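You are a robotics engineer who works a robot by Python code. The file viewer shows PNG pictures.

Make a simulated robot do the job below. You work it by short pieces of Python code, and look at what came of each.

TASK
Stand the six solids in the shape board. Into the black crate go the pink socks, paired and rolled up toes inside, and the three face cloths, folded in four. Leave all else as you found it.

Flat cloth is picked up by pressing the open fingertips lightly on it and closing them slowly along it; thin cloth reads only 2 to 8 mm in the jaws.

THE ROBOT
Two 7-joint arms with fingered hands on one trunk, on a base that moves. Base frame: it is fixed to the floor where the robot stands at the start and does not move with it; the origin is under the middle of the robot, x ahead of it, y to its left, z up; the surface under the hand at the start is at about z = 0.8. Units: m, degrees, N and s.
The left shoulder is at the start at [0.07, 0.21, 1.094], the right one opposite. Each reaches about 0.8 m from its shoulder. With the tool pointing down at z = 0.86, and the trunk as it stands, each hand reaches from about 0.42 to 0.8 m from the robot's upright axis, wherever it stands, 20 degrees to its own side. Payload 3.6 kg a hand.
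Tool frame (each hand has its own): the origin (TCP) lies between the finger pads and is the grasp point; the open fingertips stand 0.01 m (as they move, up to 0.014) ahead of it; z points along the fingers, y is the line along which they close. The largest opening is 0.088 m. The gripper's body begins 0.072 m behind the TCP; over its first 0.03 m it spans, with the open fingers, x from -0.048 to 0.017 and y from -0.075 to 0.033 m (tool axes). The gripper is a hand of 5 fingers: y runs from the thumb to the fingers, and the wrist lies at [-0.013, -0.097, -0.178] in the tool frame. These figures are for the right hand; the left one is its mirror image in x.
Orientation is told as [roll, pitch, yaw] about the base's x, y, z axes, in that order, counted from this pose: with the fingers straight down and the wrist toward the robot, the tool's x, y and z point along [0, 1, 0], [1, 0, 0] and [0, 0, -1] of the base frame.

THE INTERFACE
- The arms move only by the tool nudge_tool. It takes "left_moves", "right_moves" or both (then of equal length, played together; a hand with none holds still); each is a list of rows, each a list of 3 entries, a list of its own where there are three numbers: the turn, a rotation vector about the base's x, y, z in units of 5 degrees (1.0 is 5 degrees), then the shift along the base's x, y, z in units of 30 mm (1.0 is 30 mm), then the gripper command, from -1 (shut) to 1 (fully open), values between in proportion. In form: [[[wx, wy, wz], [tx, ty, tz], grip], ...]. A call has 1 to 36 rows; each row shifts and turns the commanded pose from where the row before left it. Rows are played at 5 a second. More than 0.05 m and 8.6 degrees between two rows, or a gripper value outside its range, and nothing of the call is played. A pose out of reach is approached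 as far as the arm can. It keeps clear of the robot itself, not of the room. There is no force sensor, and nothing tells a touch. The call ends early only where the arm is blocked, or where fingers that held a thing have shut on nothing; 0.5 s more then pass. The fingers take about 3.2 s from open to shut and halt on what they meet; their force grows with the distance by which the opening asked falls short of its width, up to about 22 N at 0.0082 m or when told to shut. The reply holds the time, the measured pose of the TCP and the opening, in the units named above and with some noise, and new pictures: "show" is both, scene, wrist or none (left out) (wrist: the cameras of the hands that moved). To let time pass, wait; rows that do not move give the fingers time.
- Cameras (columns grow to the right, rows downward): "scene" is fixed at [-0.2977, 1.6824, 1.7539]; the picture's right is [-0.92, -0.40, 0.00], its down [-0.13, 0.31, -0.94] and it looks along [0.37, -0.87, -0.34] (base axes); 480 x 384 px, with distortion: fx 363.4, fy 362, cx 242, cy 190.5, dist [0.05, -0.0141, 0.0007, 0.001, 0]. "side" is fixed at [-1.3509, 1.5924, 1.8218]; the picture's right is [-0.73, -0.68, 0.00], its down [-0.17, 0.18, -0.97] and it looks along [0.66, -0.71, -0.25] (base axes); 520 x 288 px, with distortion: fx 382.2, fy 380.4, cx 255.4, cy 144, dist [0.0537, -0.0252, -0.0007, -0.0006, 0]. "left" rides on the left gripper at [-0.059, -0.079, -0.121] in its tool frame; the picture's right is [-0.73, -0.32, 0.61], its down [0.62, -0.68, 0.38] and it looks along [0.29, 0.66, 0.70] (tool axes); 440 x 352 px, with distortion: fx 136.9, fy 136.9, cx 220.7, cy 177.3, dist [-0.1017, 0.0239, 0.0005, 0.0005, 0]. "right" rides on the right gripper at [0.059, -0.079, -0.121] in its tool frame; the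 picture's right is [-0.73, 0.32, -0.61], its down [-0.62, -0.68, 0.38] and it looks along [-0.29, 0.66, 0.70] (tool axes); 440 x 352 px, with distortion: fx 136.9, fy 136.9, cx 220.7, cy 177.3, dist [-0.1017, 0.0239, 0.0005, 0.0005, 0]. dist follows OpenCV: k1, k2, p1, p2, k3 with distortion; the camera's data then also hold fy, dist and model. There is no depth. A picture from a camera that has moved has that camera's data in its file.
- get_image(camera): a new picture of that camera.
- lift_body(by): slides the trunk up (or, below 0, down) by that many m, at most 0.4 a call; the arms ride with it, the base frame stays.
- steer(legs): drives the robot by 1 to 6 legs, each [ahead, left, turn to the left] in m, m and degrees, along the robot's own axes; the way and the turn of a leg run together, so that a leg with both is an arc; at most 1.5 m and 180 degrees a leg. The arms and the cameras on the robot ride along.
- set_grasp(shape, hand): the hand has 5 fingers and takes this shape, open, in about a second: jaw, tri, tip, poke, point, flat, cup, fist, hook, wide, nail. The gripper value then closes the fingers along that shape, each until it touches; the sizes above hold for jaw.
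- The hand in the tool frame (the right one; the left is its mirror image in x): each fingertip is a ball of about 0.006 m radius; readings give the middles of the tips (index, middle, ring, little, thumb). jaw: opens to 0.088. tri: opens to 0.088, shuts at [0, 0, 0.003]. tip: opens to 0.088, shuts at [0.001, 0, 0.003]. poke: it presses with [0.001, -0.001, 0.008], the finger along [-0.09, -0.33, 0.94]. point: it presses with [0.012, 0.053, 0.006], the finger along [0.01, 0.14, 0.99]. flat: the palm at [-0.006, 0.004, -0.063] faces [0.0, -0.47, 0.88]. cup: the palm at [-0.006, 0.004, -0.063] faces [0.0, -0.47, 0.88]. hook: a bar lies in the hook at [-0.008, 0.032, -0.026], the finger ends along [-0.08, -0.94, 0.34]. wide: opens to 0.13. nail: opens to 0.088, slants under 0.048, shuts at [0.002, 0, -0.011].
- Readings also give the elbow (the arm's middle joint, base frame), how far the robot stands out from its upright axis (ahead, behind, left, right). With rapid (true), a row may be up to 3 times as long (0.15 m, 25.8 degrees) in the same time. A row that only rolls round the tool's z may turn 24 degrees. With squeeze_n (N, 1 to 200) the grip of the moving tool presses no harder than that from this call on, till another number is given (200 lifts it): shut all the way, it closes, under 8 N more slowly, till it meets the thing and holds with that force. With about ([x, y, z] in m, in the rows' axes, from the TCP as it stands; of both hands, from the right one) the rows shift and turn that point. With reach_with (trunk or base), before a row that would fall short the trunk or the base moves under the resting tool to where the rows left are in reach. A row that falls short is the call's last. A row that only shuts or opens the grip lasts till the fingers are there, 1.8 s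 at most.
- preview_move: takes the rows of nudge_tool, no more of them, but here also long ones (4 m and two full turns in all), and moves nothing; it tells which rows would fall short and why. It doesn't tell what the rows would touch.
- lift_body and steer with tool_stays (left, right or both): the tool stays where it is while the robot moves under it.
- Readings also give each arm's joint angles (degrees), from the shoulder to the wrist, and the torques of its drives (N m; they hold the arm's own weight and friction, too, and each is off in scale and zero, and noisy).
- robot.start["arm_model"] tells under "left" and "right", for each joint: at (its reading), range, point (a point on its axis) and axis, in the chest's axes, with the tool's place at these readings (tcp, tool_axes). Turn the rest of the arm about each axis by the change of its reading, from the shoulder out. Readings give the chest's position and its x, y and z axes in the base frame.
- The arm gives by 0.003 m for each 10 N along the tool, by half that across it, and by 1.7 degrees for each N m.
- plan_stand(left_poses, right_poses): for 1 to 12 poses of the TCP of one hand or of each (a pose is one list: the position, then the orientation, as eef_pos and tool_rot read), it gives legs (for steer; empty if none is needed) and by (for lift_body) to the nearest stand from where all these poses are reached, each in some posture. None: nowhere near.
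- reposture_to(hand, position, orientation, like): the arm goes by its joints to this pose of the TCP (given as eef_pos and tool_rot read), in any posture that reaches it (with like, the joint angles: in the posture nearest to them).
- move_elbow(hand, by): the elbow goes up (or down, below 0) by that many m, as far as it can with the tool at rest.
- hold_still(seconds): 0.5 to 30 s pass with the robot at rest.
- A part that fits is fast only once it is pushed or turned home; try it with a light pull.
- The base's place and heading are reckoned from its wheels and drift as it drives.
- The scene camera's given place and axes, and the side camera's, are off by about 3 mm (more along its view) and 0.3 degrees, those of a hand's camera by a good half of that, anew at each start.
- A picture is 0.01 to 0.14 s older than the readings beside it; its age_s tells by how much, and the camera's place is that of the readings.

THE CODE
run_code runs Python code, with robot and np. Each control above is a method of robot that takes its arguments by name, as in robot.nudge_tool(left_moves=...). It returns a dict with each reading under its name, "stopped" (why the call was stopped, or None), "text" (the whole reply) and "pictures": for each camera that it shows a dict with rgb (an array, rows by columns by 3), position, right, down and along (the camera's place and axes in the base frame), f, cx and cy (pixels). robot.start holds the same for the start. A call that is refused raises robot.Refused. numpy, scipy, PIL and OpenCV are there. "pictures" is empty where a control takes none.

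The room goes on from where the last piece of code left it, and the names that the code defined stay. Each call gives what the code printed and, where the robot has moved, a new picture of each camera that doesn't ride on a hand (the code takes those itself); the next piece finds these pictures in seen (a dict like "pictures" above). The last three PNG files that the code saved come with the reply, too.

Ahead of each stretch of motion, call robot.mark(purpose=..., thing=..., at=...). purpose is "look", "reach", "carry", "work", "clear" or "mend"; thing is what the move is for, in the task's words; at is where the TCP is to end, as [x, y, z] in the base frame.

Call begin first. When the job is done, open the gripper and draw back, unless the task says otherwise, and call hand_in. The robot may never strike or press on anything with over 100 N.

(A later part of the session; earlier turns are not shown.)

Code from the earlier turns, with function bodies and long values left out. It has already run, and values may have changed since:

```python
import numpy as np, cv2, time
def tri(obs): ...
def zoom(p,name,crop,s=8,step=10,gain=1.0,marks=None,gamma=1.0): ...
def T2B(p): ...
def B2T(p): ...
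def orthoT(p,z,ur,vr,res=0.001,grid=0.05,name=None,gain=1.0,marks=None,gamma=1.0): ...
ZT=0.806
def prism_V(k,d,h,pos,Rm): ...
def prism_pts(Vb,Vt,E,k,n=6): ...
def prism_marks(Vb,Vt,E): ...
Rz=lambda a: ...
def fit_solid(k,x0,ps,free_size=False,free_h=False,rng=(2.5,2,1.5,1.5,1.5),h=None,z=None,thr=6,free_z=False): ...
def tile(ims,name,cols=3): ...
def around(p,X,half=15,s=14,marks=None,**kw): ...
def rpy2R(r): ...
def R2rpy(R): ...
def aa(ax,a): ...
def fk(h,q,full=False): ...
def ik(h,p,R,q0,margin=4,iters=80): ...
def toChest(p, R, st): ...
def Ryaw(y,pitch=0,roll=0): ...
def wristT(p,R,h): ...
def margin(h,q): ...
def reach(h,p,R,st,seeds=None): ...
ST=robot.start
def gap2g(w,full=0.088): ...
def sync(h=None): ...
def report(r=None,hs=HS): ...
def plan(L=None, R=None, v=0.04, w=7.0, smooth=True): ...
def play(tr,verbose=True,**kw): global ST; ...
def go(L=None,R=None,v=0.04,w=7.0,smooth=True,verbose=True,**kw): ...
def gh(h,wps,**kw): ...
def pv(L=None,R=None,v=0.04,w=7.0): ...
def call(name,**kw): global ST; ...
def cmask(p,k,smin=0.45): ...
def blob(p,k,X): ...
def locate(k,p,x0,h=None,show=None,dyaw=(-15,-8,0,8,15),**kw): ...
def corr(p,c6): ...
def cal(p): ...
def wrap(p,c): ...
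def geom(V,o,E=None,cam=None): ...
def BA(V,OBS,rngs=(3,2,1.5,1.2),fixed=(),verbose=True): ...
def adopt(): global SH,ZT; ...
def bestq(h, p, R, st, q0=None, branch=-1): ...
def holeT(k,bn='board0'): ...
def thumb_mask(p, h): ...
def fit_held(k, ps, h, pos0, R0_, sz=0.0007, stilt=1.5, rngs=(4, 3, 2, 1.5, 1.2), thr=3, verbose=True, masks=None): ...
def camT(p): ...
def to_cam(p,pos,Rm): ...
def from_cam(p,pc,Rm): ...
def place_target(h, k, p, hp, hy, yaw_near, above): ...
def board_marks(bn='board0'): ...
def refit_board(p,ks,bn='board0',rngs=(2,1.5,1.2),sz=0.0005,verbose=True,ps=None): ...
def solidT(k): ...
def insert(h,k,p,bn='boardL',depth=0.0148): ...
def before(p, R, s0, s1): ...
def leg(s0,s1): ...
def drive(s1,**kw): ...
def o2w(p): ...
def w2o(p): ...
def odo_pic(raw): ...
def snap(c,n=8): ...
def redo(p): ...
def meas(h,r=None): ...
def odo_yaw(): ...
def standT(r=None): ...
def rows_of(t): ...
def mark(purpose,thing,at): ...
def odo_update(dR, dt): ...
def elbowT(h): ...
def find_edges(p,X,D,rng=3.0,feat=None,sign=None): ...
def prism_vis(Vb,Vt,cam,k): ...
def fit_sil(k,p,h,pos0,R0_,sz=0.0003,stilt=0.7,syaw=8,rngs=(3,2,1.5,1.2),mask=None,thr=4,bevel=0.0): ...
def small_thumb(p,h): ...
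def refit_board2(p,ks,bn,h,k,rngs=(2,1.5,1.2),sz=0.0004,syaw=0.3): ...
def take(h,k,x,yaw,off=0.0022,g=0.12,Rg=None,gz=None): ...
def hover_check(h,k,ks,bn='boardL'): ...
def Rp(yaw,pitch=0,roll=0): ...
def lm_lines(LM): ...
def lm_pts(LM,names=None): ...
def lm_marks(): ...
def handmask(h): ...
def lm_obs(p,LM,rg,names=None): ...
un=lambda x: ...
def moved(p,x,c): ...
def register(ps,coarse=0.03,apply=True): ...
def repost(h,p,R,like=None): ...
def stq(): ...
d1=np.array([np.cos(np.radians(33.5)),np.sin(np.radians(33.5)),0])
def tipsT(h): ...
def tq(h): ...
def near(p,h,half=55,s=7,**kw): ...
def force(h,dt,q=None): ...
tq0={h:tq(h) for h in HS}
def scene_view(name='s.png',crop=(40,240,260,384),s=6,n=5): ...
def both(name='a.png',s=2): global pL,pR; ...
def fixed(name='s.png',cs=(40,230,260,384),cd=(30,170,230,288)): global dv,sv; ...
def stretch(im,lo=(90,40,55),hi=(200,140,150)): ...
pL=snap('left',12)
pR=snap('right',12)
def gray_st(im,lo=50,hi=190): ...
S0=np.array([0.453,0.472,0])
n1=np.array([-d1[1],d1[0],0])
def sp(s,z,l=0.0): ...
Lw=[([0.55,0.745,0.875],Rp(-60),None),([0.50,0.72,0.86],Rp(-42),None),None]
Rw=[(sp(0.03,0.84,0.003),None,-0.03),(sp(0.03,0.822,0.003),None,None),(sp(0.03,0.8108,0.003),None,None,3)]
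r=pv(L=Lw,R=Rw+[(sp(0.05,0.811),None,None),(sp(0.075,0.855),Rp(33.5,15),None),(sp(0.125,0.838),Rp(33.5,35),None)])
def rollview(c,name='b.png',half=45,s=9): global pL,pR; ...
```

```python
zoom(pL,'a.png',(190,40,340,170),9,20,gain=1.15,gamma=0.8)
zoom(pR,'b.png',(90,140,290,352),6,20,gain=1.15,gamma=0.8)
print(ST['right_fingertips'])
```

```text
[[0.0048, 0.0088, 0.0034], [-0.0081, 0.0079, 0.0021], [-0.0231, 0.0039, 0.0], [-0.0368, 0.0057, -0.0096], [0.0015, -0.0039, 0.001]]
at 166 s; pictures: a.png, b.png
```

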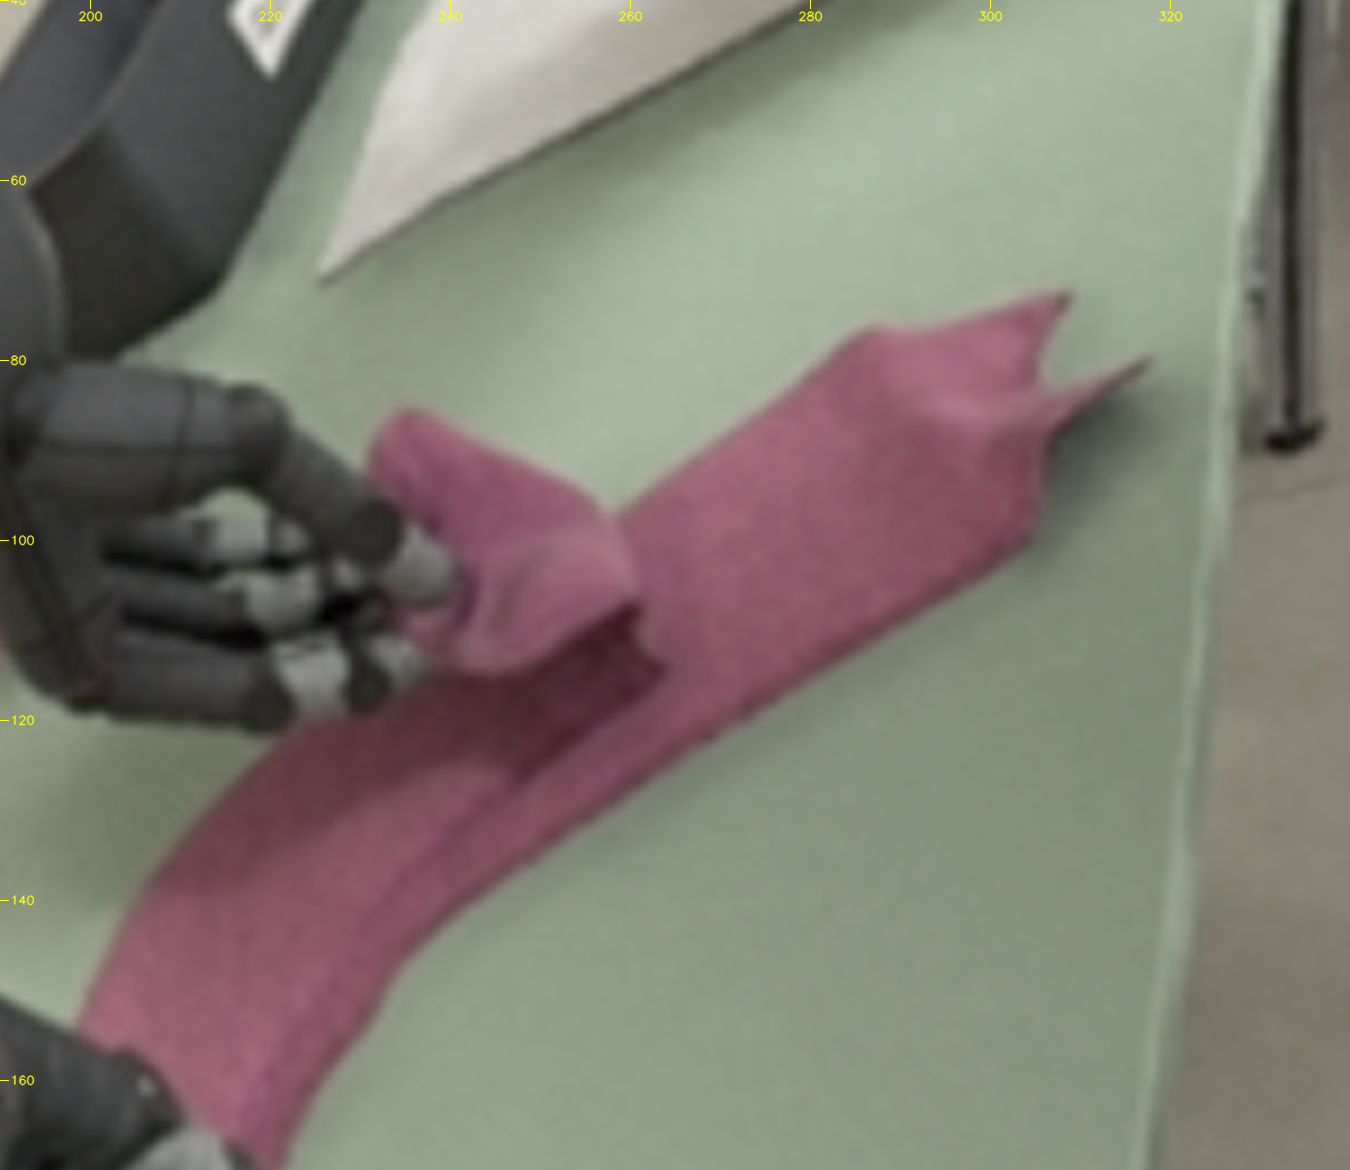

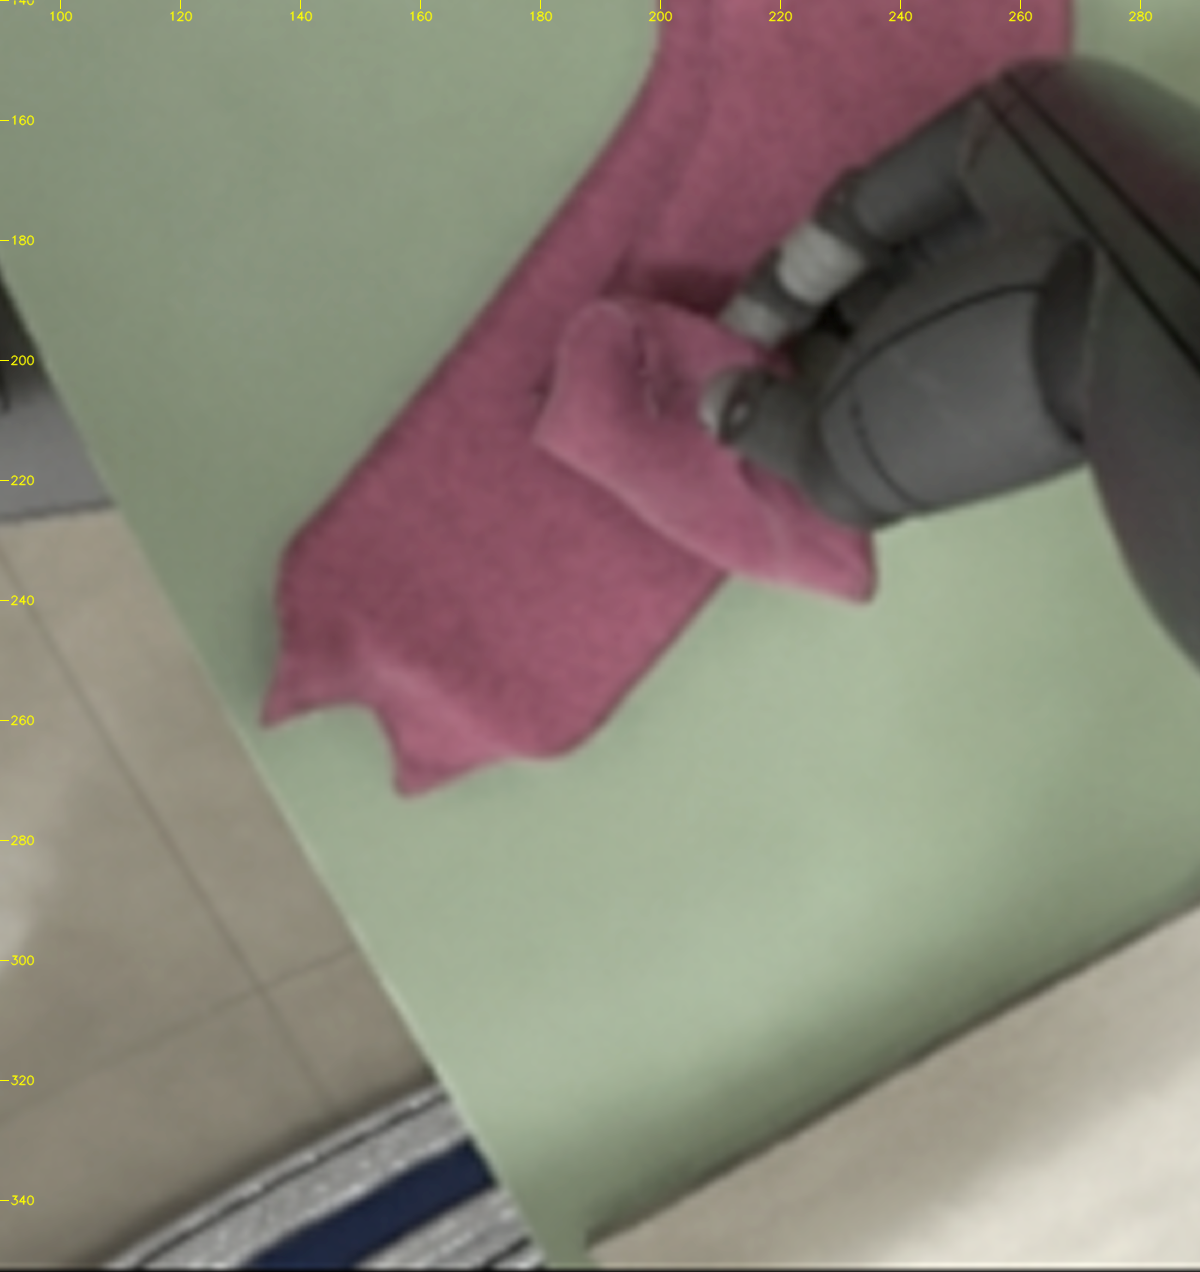

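```python
go(R=[(sp(0.142,0.832),Rp(33.5,30),None,0.008),(sp(0.146,0.826),Rp(33.5,22),None,2)],verbose=False)
mark('mend','lower toe of the pink socks',sp(0.03,0.811))
go(R=[(sp(0.149,0.830),None,-0.45,4),(sp(0.155,0.868),Rp(33.5,15),-0.3,0.02),(sp(0.06,0.872),Rp(33.5,0),-0.1,0.03),(sp(0.035,0.85),Rp(33.5,-1),-0.1,0.03)])
rollview(sp(0.08,0.82),half=50,s=8)
tile([gray_st(orthoT(p,ZT+0.007,(0.41,0.66),(0.41,0.66),0.0003,0.02),20,170) for p in (pR,pL)],'a.png',2)
```

```text
t 170.8 stopped: None chest [0.111 0.59  1.192]
  right T [0.4821 0.4918 0.85  ] rpy [ 0.2 -1.  33.4] err mm [-0.   0.4 -0. ] gap 0.038 q [75.2, 40.3, -109.6, 126.2, 27.8, -51.7, 63.6]
at 171 s; pictures: scene, side, b.png, a.png
```

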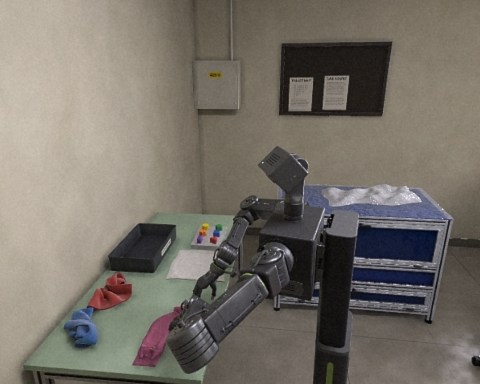

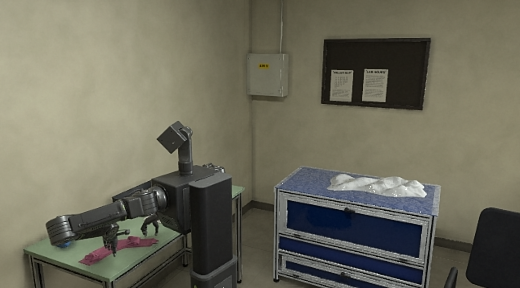

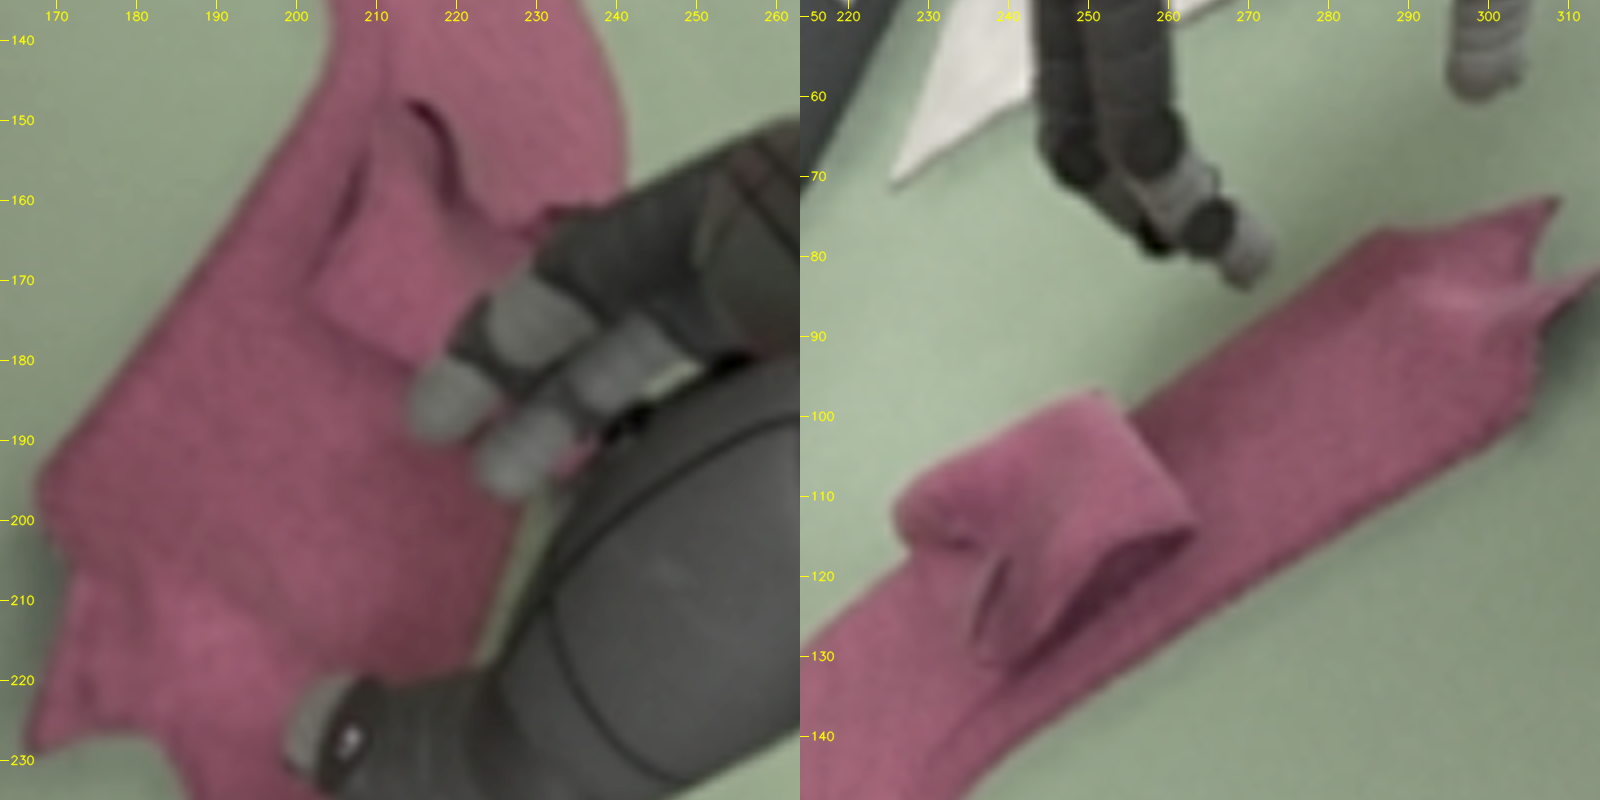

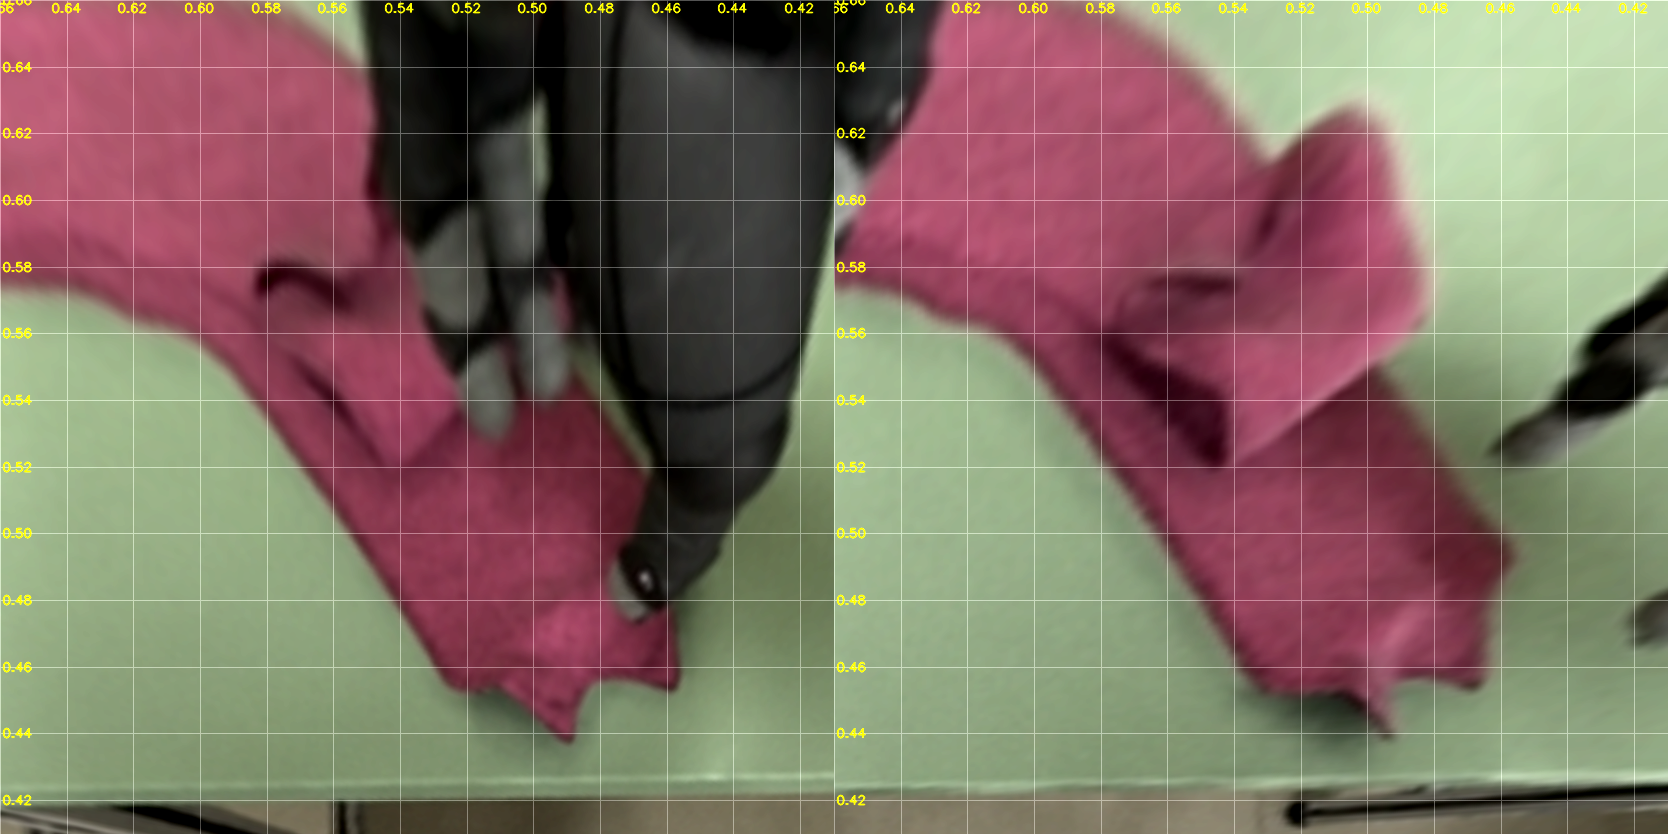

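```python
tq0['right']=tq('right')
go(R=[(sp(0.036,0.824,0.005),Rp(33.5,0),-0.15,0.015),(sp(0.036,0.8103,0.005),None,None,3)],verbose=False)
print(force('right',tq('right')-tq0['right']))
go(R=[(sp(0.044,0.8103,0.005),None,-1.0,9),(None,None,-1.0,2)],smooth=False,squeeze_n=200)
mark('work','roll the pink socks',sp(0.165,0.83))
go(R=[(sp(0.06,0.835,0.003),Rp(33.5,6),None,0.012),(sp(0.088,0.858,0.0),Rp(33.5,16),None,0.012)])
rollview(sp(0.08,0.83),half=50,s=8)
```

```text
[1.4 0.7 1.2]
t 176.0 stopped: None chest [0.111 0.59  1.194]
  right T [0.4867 0.5009 0.8112] rpy [-0.1 -0.2 33.4] err mm [-0.2  0.4  0.9] gap 0.0072 q [70.6, 36.4, -110.9, 119.7, 23.5, -49.7, 64.7]
t 178.7 stopped: None chest [0.111 0.59  1.193]
  right T [0.5263 0.5223 0.858 ] rpy [ 0.2 15.6 33.3] err mm [-0.1  1.8 -0. ] gap 0.0044 q [85.1, 23.1, -109.9, 107.4, 61.3, -55.7, 50.2]
at 179 s; pictures: scene, side, b.png
```

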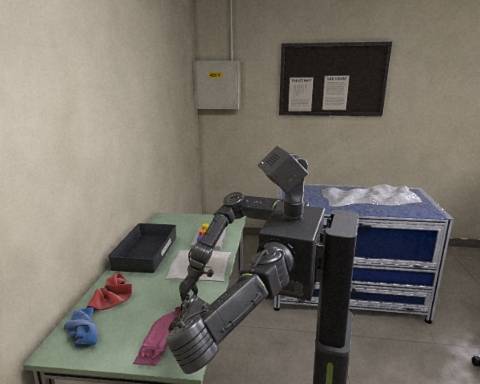

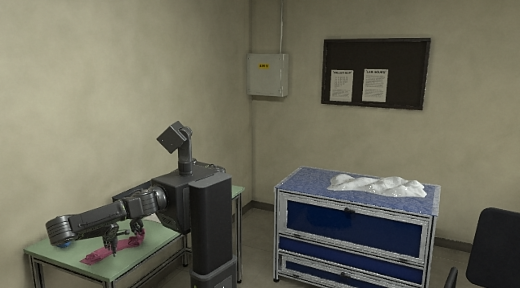

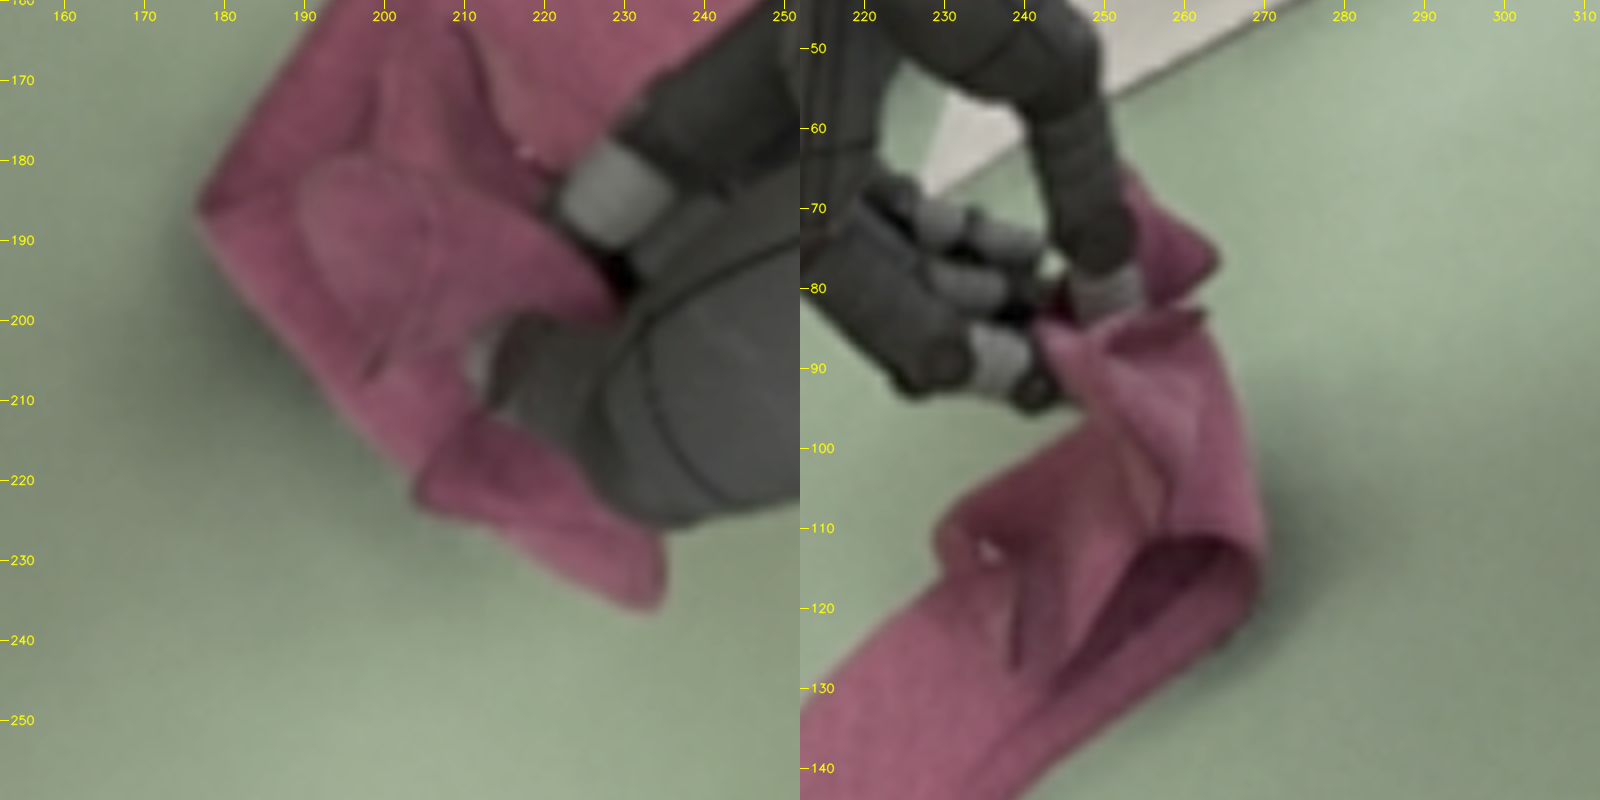

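```python
go(R=[(sp(0.12,0.856,0.0),Rp(33.5,24),None,0.012),(sp(0.147,0.845,0.0),Rp(33.5,28),None,0.012),(sp(0.162,0.832,0.0),Rp(33.5,26),None,0.008)],verbose=False)
rollview(sp(0.13,0.83),'a.png',half=50,s=8)
go(R=[(sp(0.166,0.835),None,-0.45,4),(sp(0.172,0.875),Rp(33.5,20),-0.2,0.02)])
rollview(sp(0.13,0.83),half=50,s=8)
```

```text
t 183.8 stopped: None chest [0.112 0.59  1.194]
  right T [0.5969 0.5681 0.875 ] rpy [ 0.1 20.  33.3] err mm [ 0.5  1.2 -0. ] gap 0.0336 q [85.3, 8.3, -105.5, 82.8, 77.1, -58.9, 34.9]
at 184 s; pictures: scene, side, a.png, b.png
```

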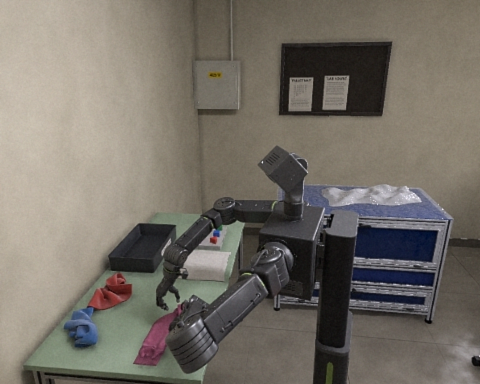

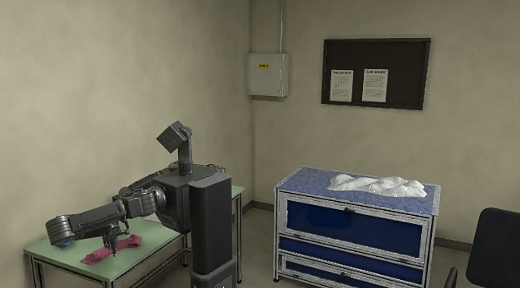

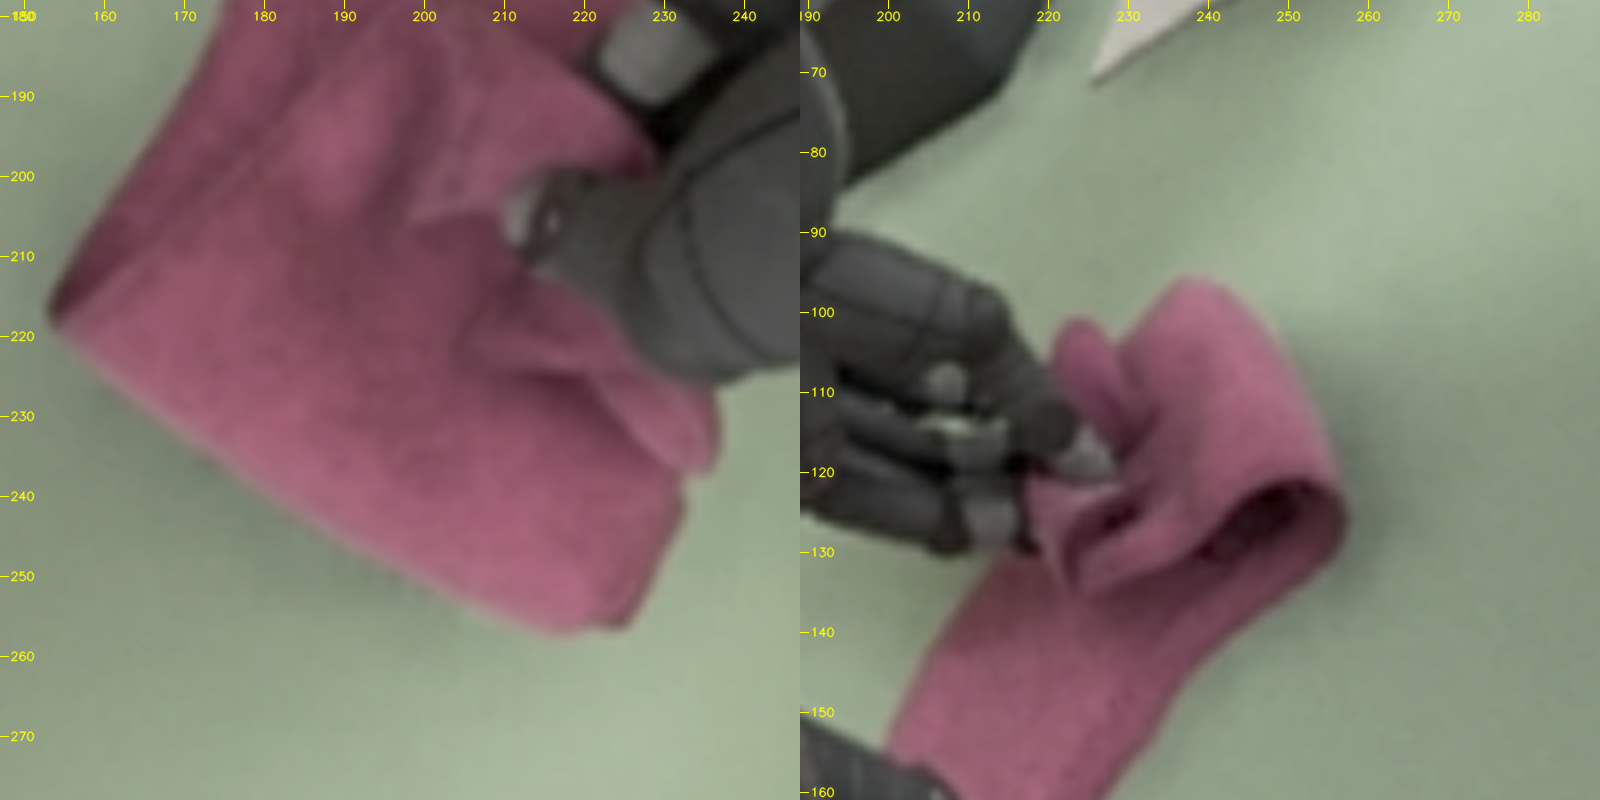

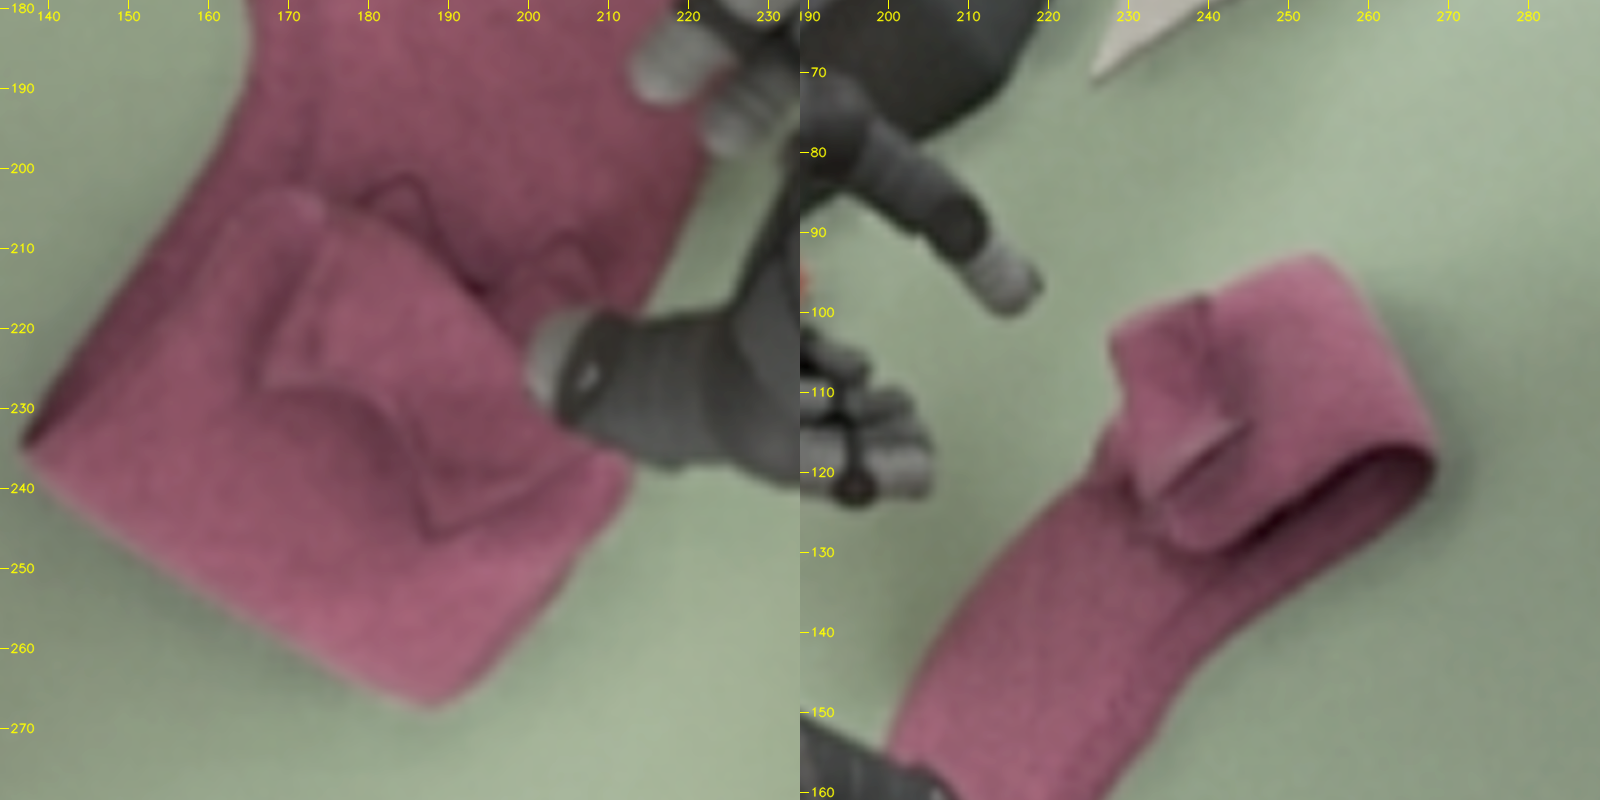

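```python
def toS(X):
    t=B2T(X)-S0; return np.array([t@d1,t@n1,t[2]])
def tri2(a,b,name=''):
    X,e=tri([(pR,a),(pL,b)]); print(name,'T',B2T(X),'s,l,z',toS(X),e); return B2T(X)
tri2((137,234),(268.5,119),'crease L'); tri2((189,267),(255,94),'crease R'); tri2((167,227),(244.5,114),'horn L'); tri2((188,246),(239.5,98),'horn R'); tri2((169,203),(236,129),'front L'); tri2((213,238),(228,103),'front R')
orthoT(pR,ZT+0.015,(0.46,0.72),(0.44,0.70),0.0003,0.02,'a.png',gain=1.2,gamma=0.9,marks=[np.array([sp(0.05,0),sp(0.2,0)])]+[sp(s,0) for s in (0.05,0.1,0.15,0.2)]);
```

```text
crease L T [0.5069 0.5586 0.8088] s,l,z [0.0927 0.0425 0.8088] [array([-0.1,  0.2]), array([-0.1,  0.1])]
crease R T [0.5515 0.4849 0.8126] s,l,z [ 0.0892 -0.0436  0.8126] [array([ 0., -0.]), array([ 0., -0.])]
horn L T [0.544  0.5564 0.8304] s,l,z [0.1225 0.0201 0.8304] [array([ 0.2, -0.5]), array([ 0.2, -0.3])]
horn R T [0.5574 0.5266 0.8439] s,l,z [ 0.1173 -0.0121  0.8439] [array([-0.,  0.]), array([-0.,  0.])]
front L T [0.557  0.5832 0.8248] s,l,z [0.1481 0.0354 0.8248] [array([ 0.2, -0.6]), array([ 0.3, -0.3])]
front R T [0.5941 0.517  0.8359] s,l,z [ 0.1425 -0.0403  0.8359] [array([ 0.3, -1. ]), array([ 0.5, -0.5])]
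at 184 s; pictures: a.png
```

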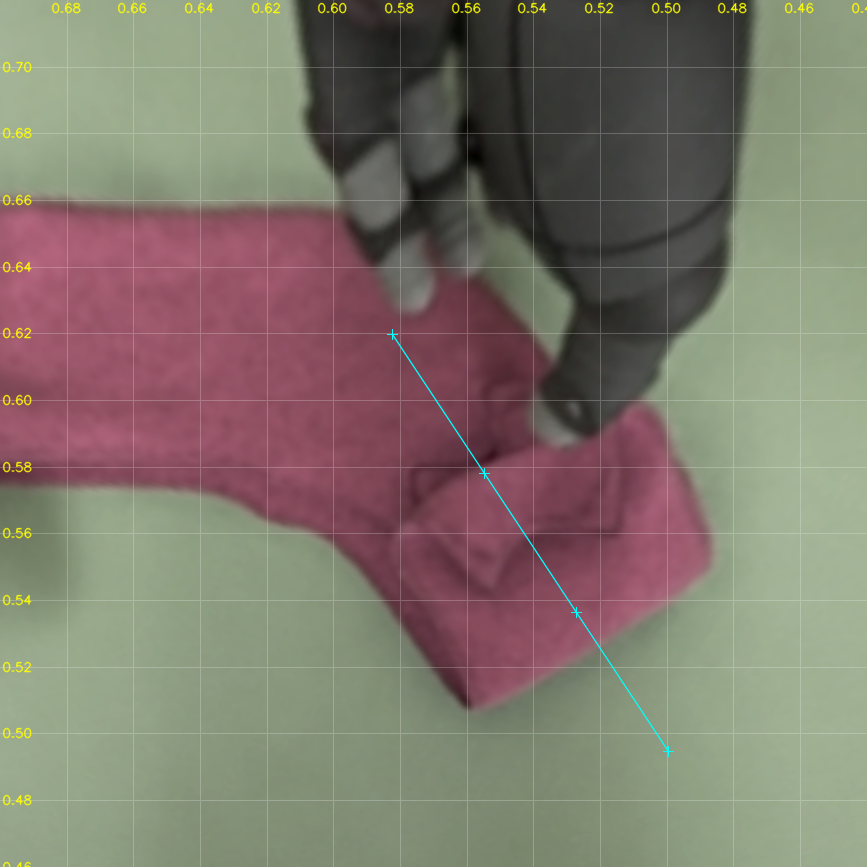

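```python
mark('reach','crease of the sock roll',sp(0.098,0.812))
tq0['right']=tq('right')
go(R=[(sp(0.11,0.868,0.004),Rp(33.5,5),-0.33,0.025),(sp(0.094,0.838,0.005),Rp(33.5,-2),-0.33,0.015),(sp(0.097,0.8128,0.005),Rp(33.5,-3),None,4)])
print(force('right',tq('right')-tq0['right']),tipsT('right')[:,2])
rollview(sp(0.11,0.82),half=50,s=8)
```

```text
t 186.4 stopped: None chest [0.111 0.59  1.194]
  right T [0.5308 0.531  0.8155] rpy [ 0.1 -2.9 33.4] err mm [-0.3  1.3  2.7] gap 0.0304 q [71.8, 29.4, -109.2, 111.2, 25.5, -46.6, 65.0]
[ 2.2 -0.4  2.6] [0.8135 0.8134 0.8166 0.8262 0.8131]
at 187 s; pictures: scene, side, b.png
```

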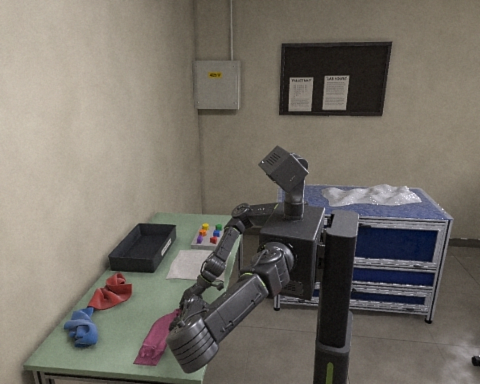

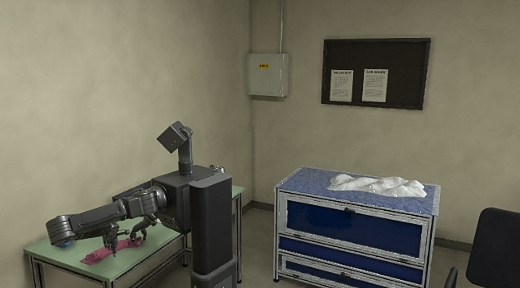

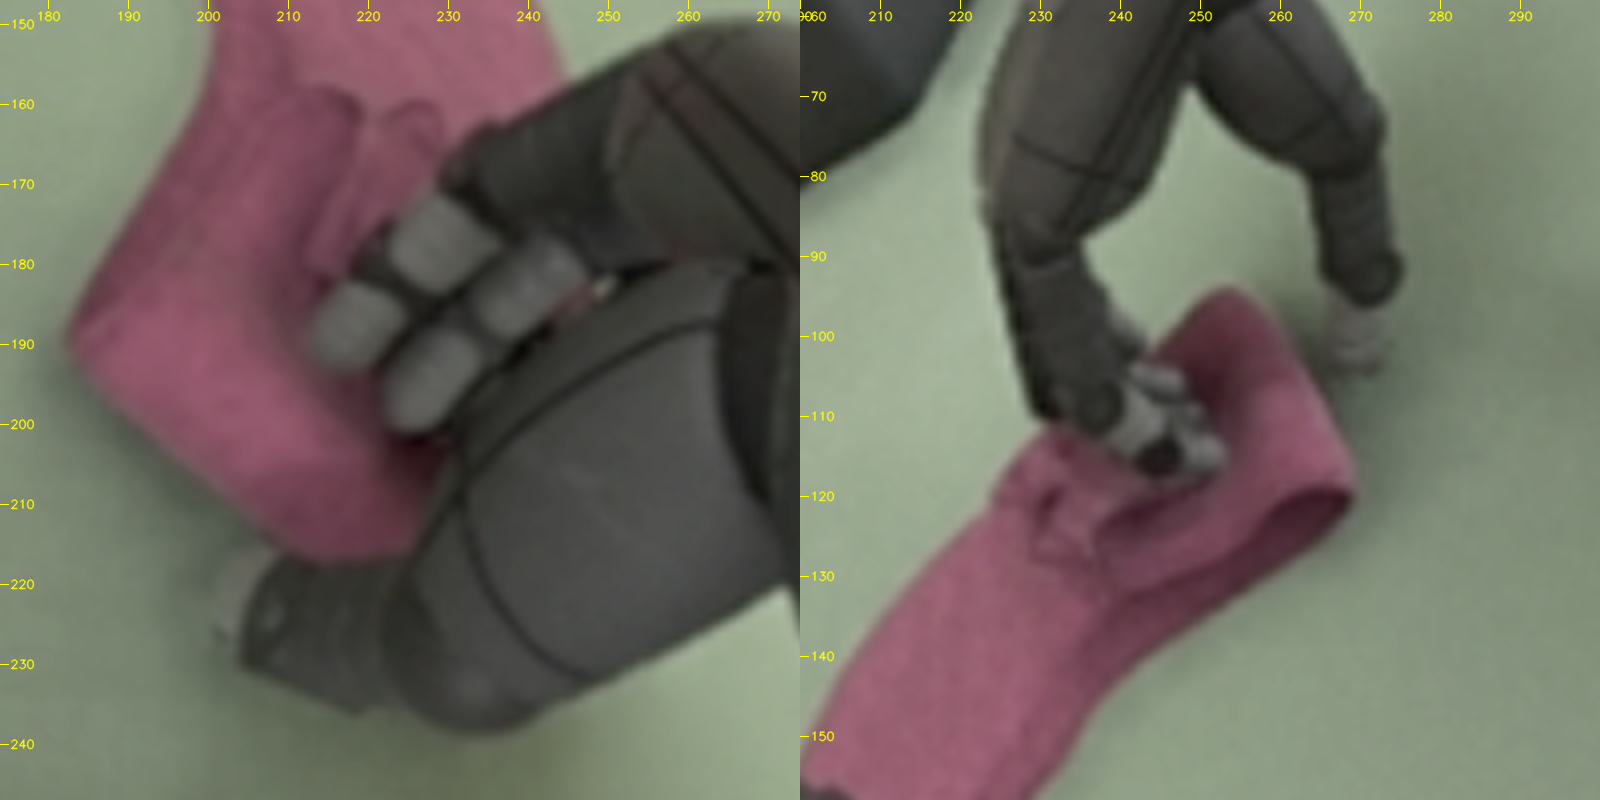

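```python
go(R=[(sp(0.104,0.8132,0.005),Rp(33.5,-4),-1.0,8),(None,None,-1.0,2)],smooth=False)
rollview(sp(0.11,0.82),'a.png',half=50,s=8)
mark('work','roll the pink socks',sp(0.215,0.835))
go(R=[(sp(0.114,0.836,0.004),Rp(35,10),None,0.01),(sp(0.135,0.856,0.002),Rp(38,26),None,0.01),(sp(0.16,0.862,0.002),Rp(41,42),None,0.01)])
rollview(sp(0.15,0.835),half=50,s=8)
```

```text
t 189.2 stopped: None chest [0.111 0.59  1.194]
  right T [0.5376 0.5346 0.8152] rpy [ 0.2 -4.2 33.4] err mm [0.7 1.  2. ] gap 0.0072 q [71.0, 29.0, -108.6, 109.9, 24.3, -45.6, 65.2]
t 192.4 stopped: None chest [0.112 0.591 1.193]
  right T [0.5862 0.5638 0.8619] rpy [ 0.5 41.8 41.2] err mm [ 0.9  1.8 -0.1] gap 0.0056 q [82.6, -6.0, -106.6, 57.4, 93.5, -77.2, 11.5]
at 194 s; pictures: scene, side, a.png, b.png
```

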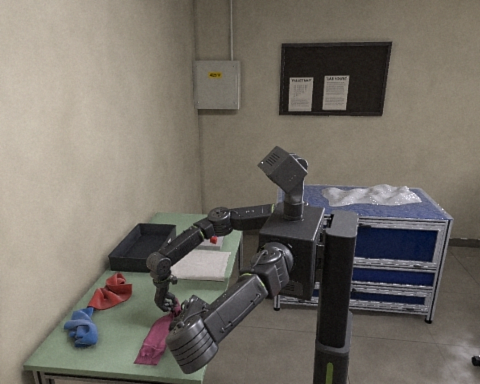

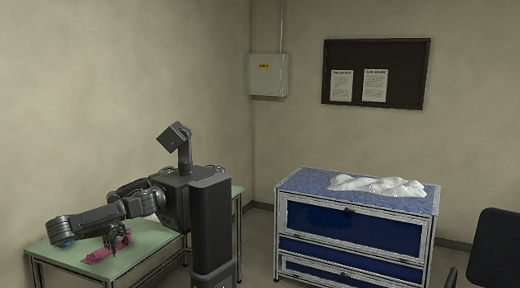

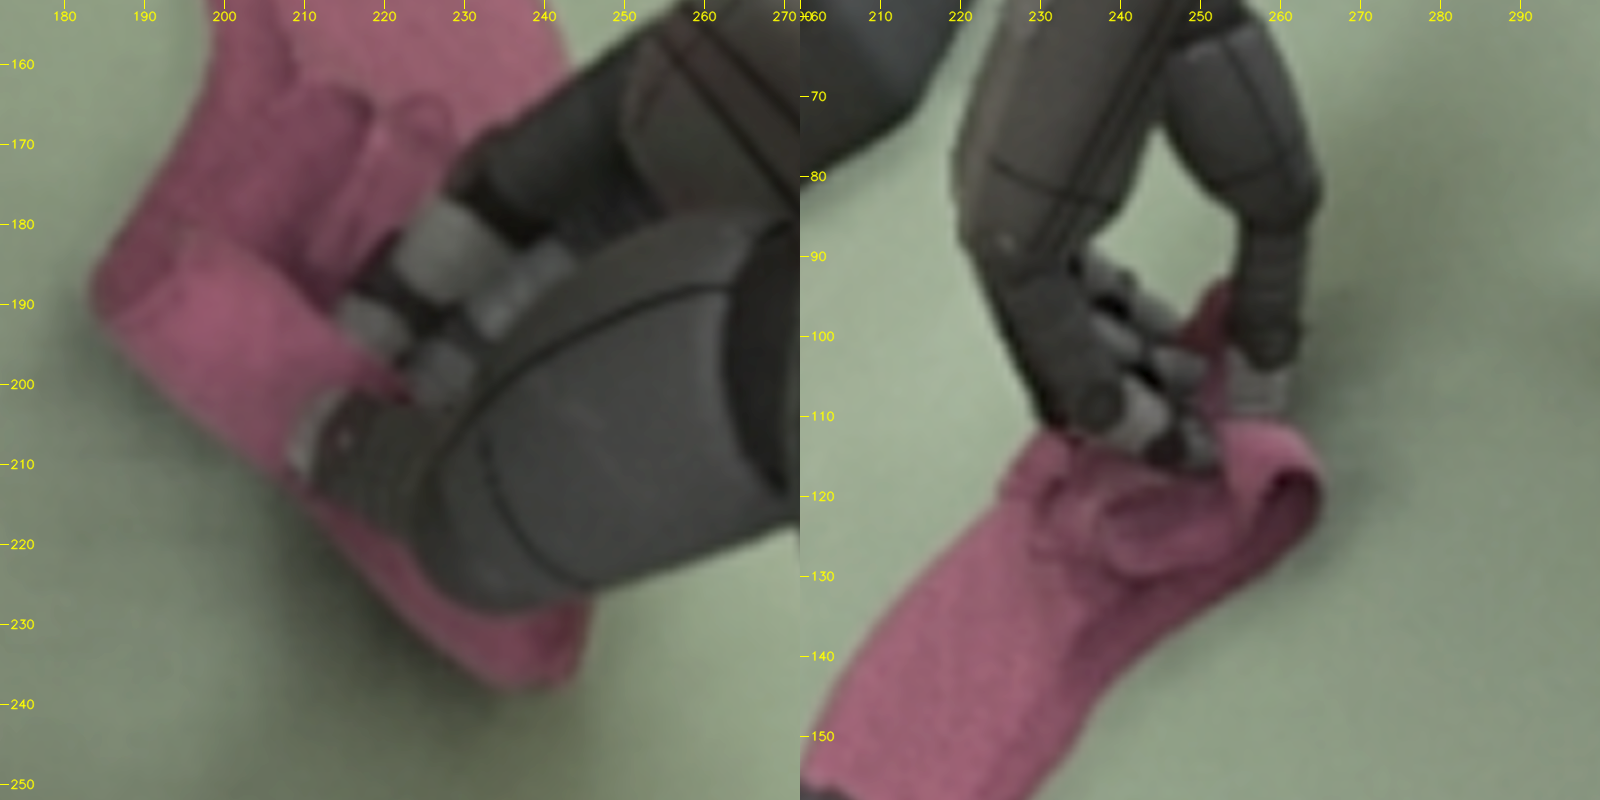

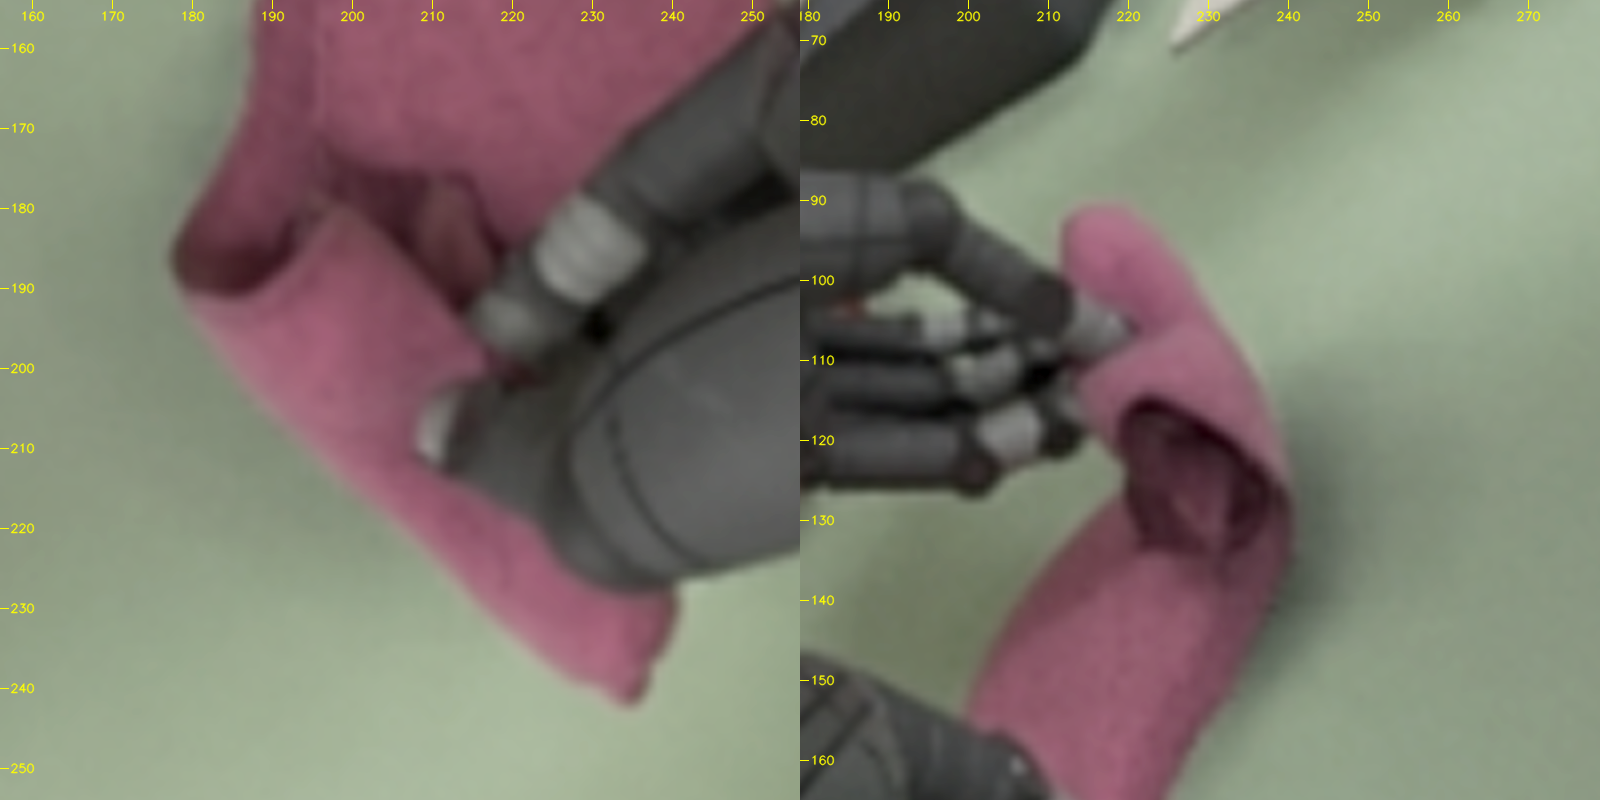

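```python
Rw=[(sp(0.186,0.858,0.005),Rp(45,42),None,0.01),(sp(0.208,0.846,0.011),Rp(49,40),None,0.01),(sp(0.222,0.836,0.016),Rp(52,34),None,0.008)]
r=pv(R=Rw)
if 'every row is in reach' in r['text']:
    go(R=Rw); rollview(sp(0.19,0.83),half=50,s=8)
```

```text
9 rows: every row is in reach
right fingertips at the last pose, as now bent (base frame): [[0.445, 0.75, 0.828], [0.454, 0.745, 0.829], [0.466, 0.737, 0.833], [0.48, 0.739, 0.841], [0.442, 0.74, 0.837]]
t 197.4 stopped: None chest [0.112 0.591 1.193]
  right T [0.6296 0.6093 0.8356] rpy [ 0.3 33.9 51.9] err mm [ 0.3  1.4 -0.4] gap 0.0056 q [76.2, -18.8, -104.2, 33.3, 91.6, -70.7, -9.8]
at 198 s; pictures: scene, side, b.png
```

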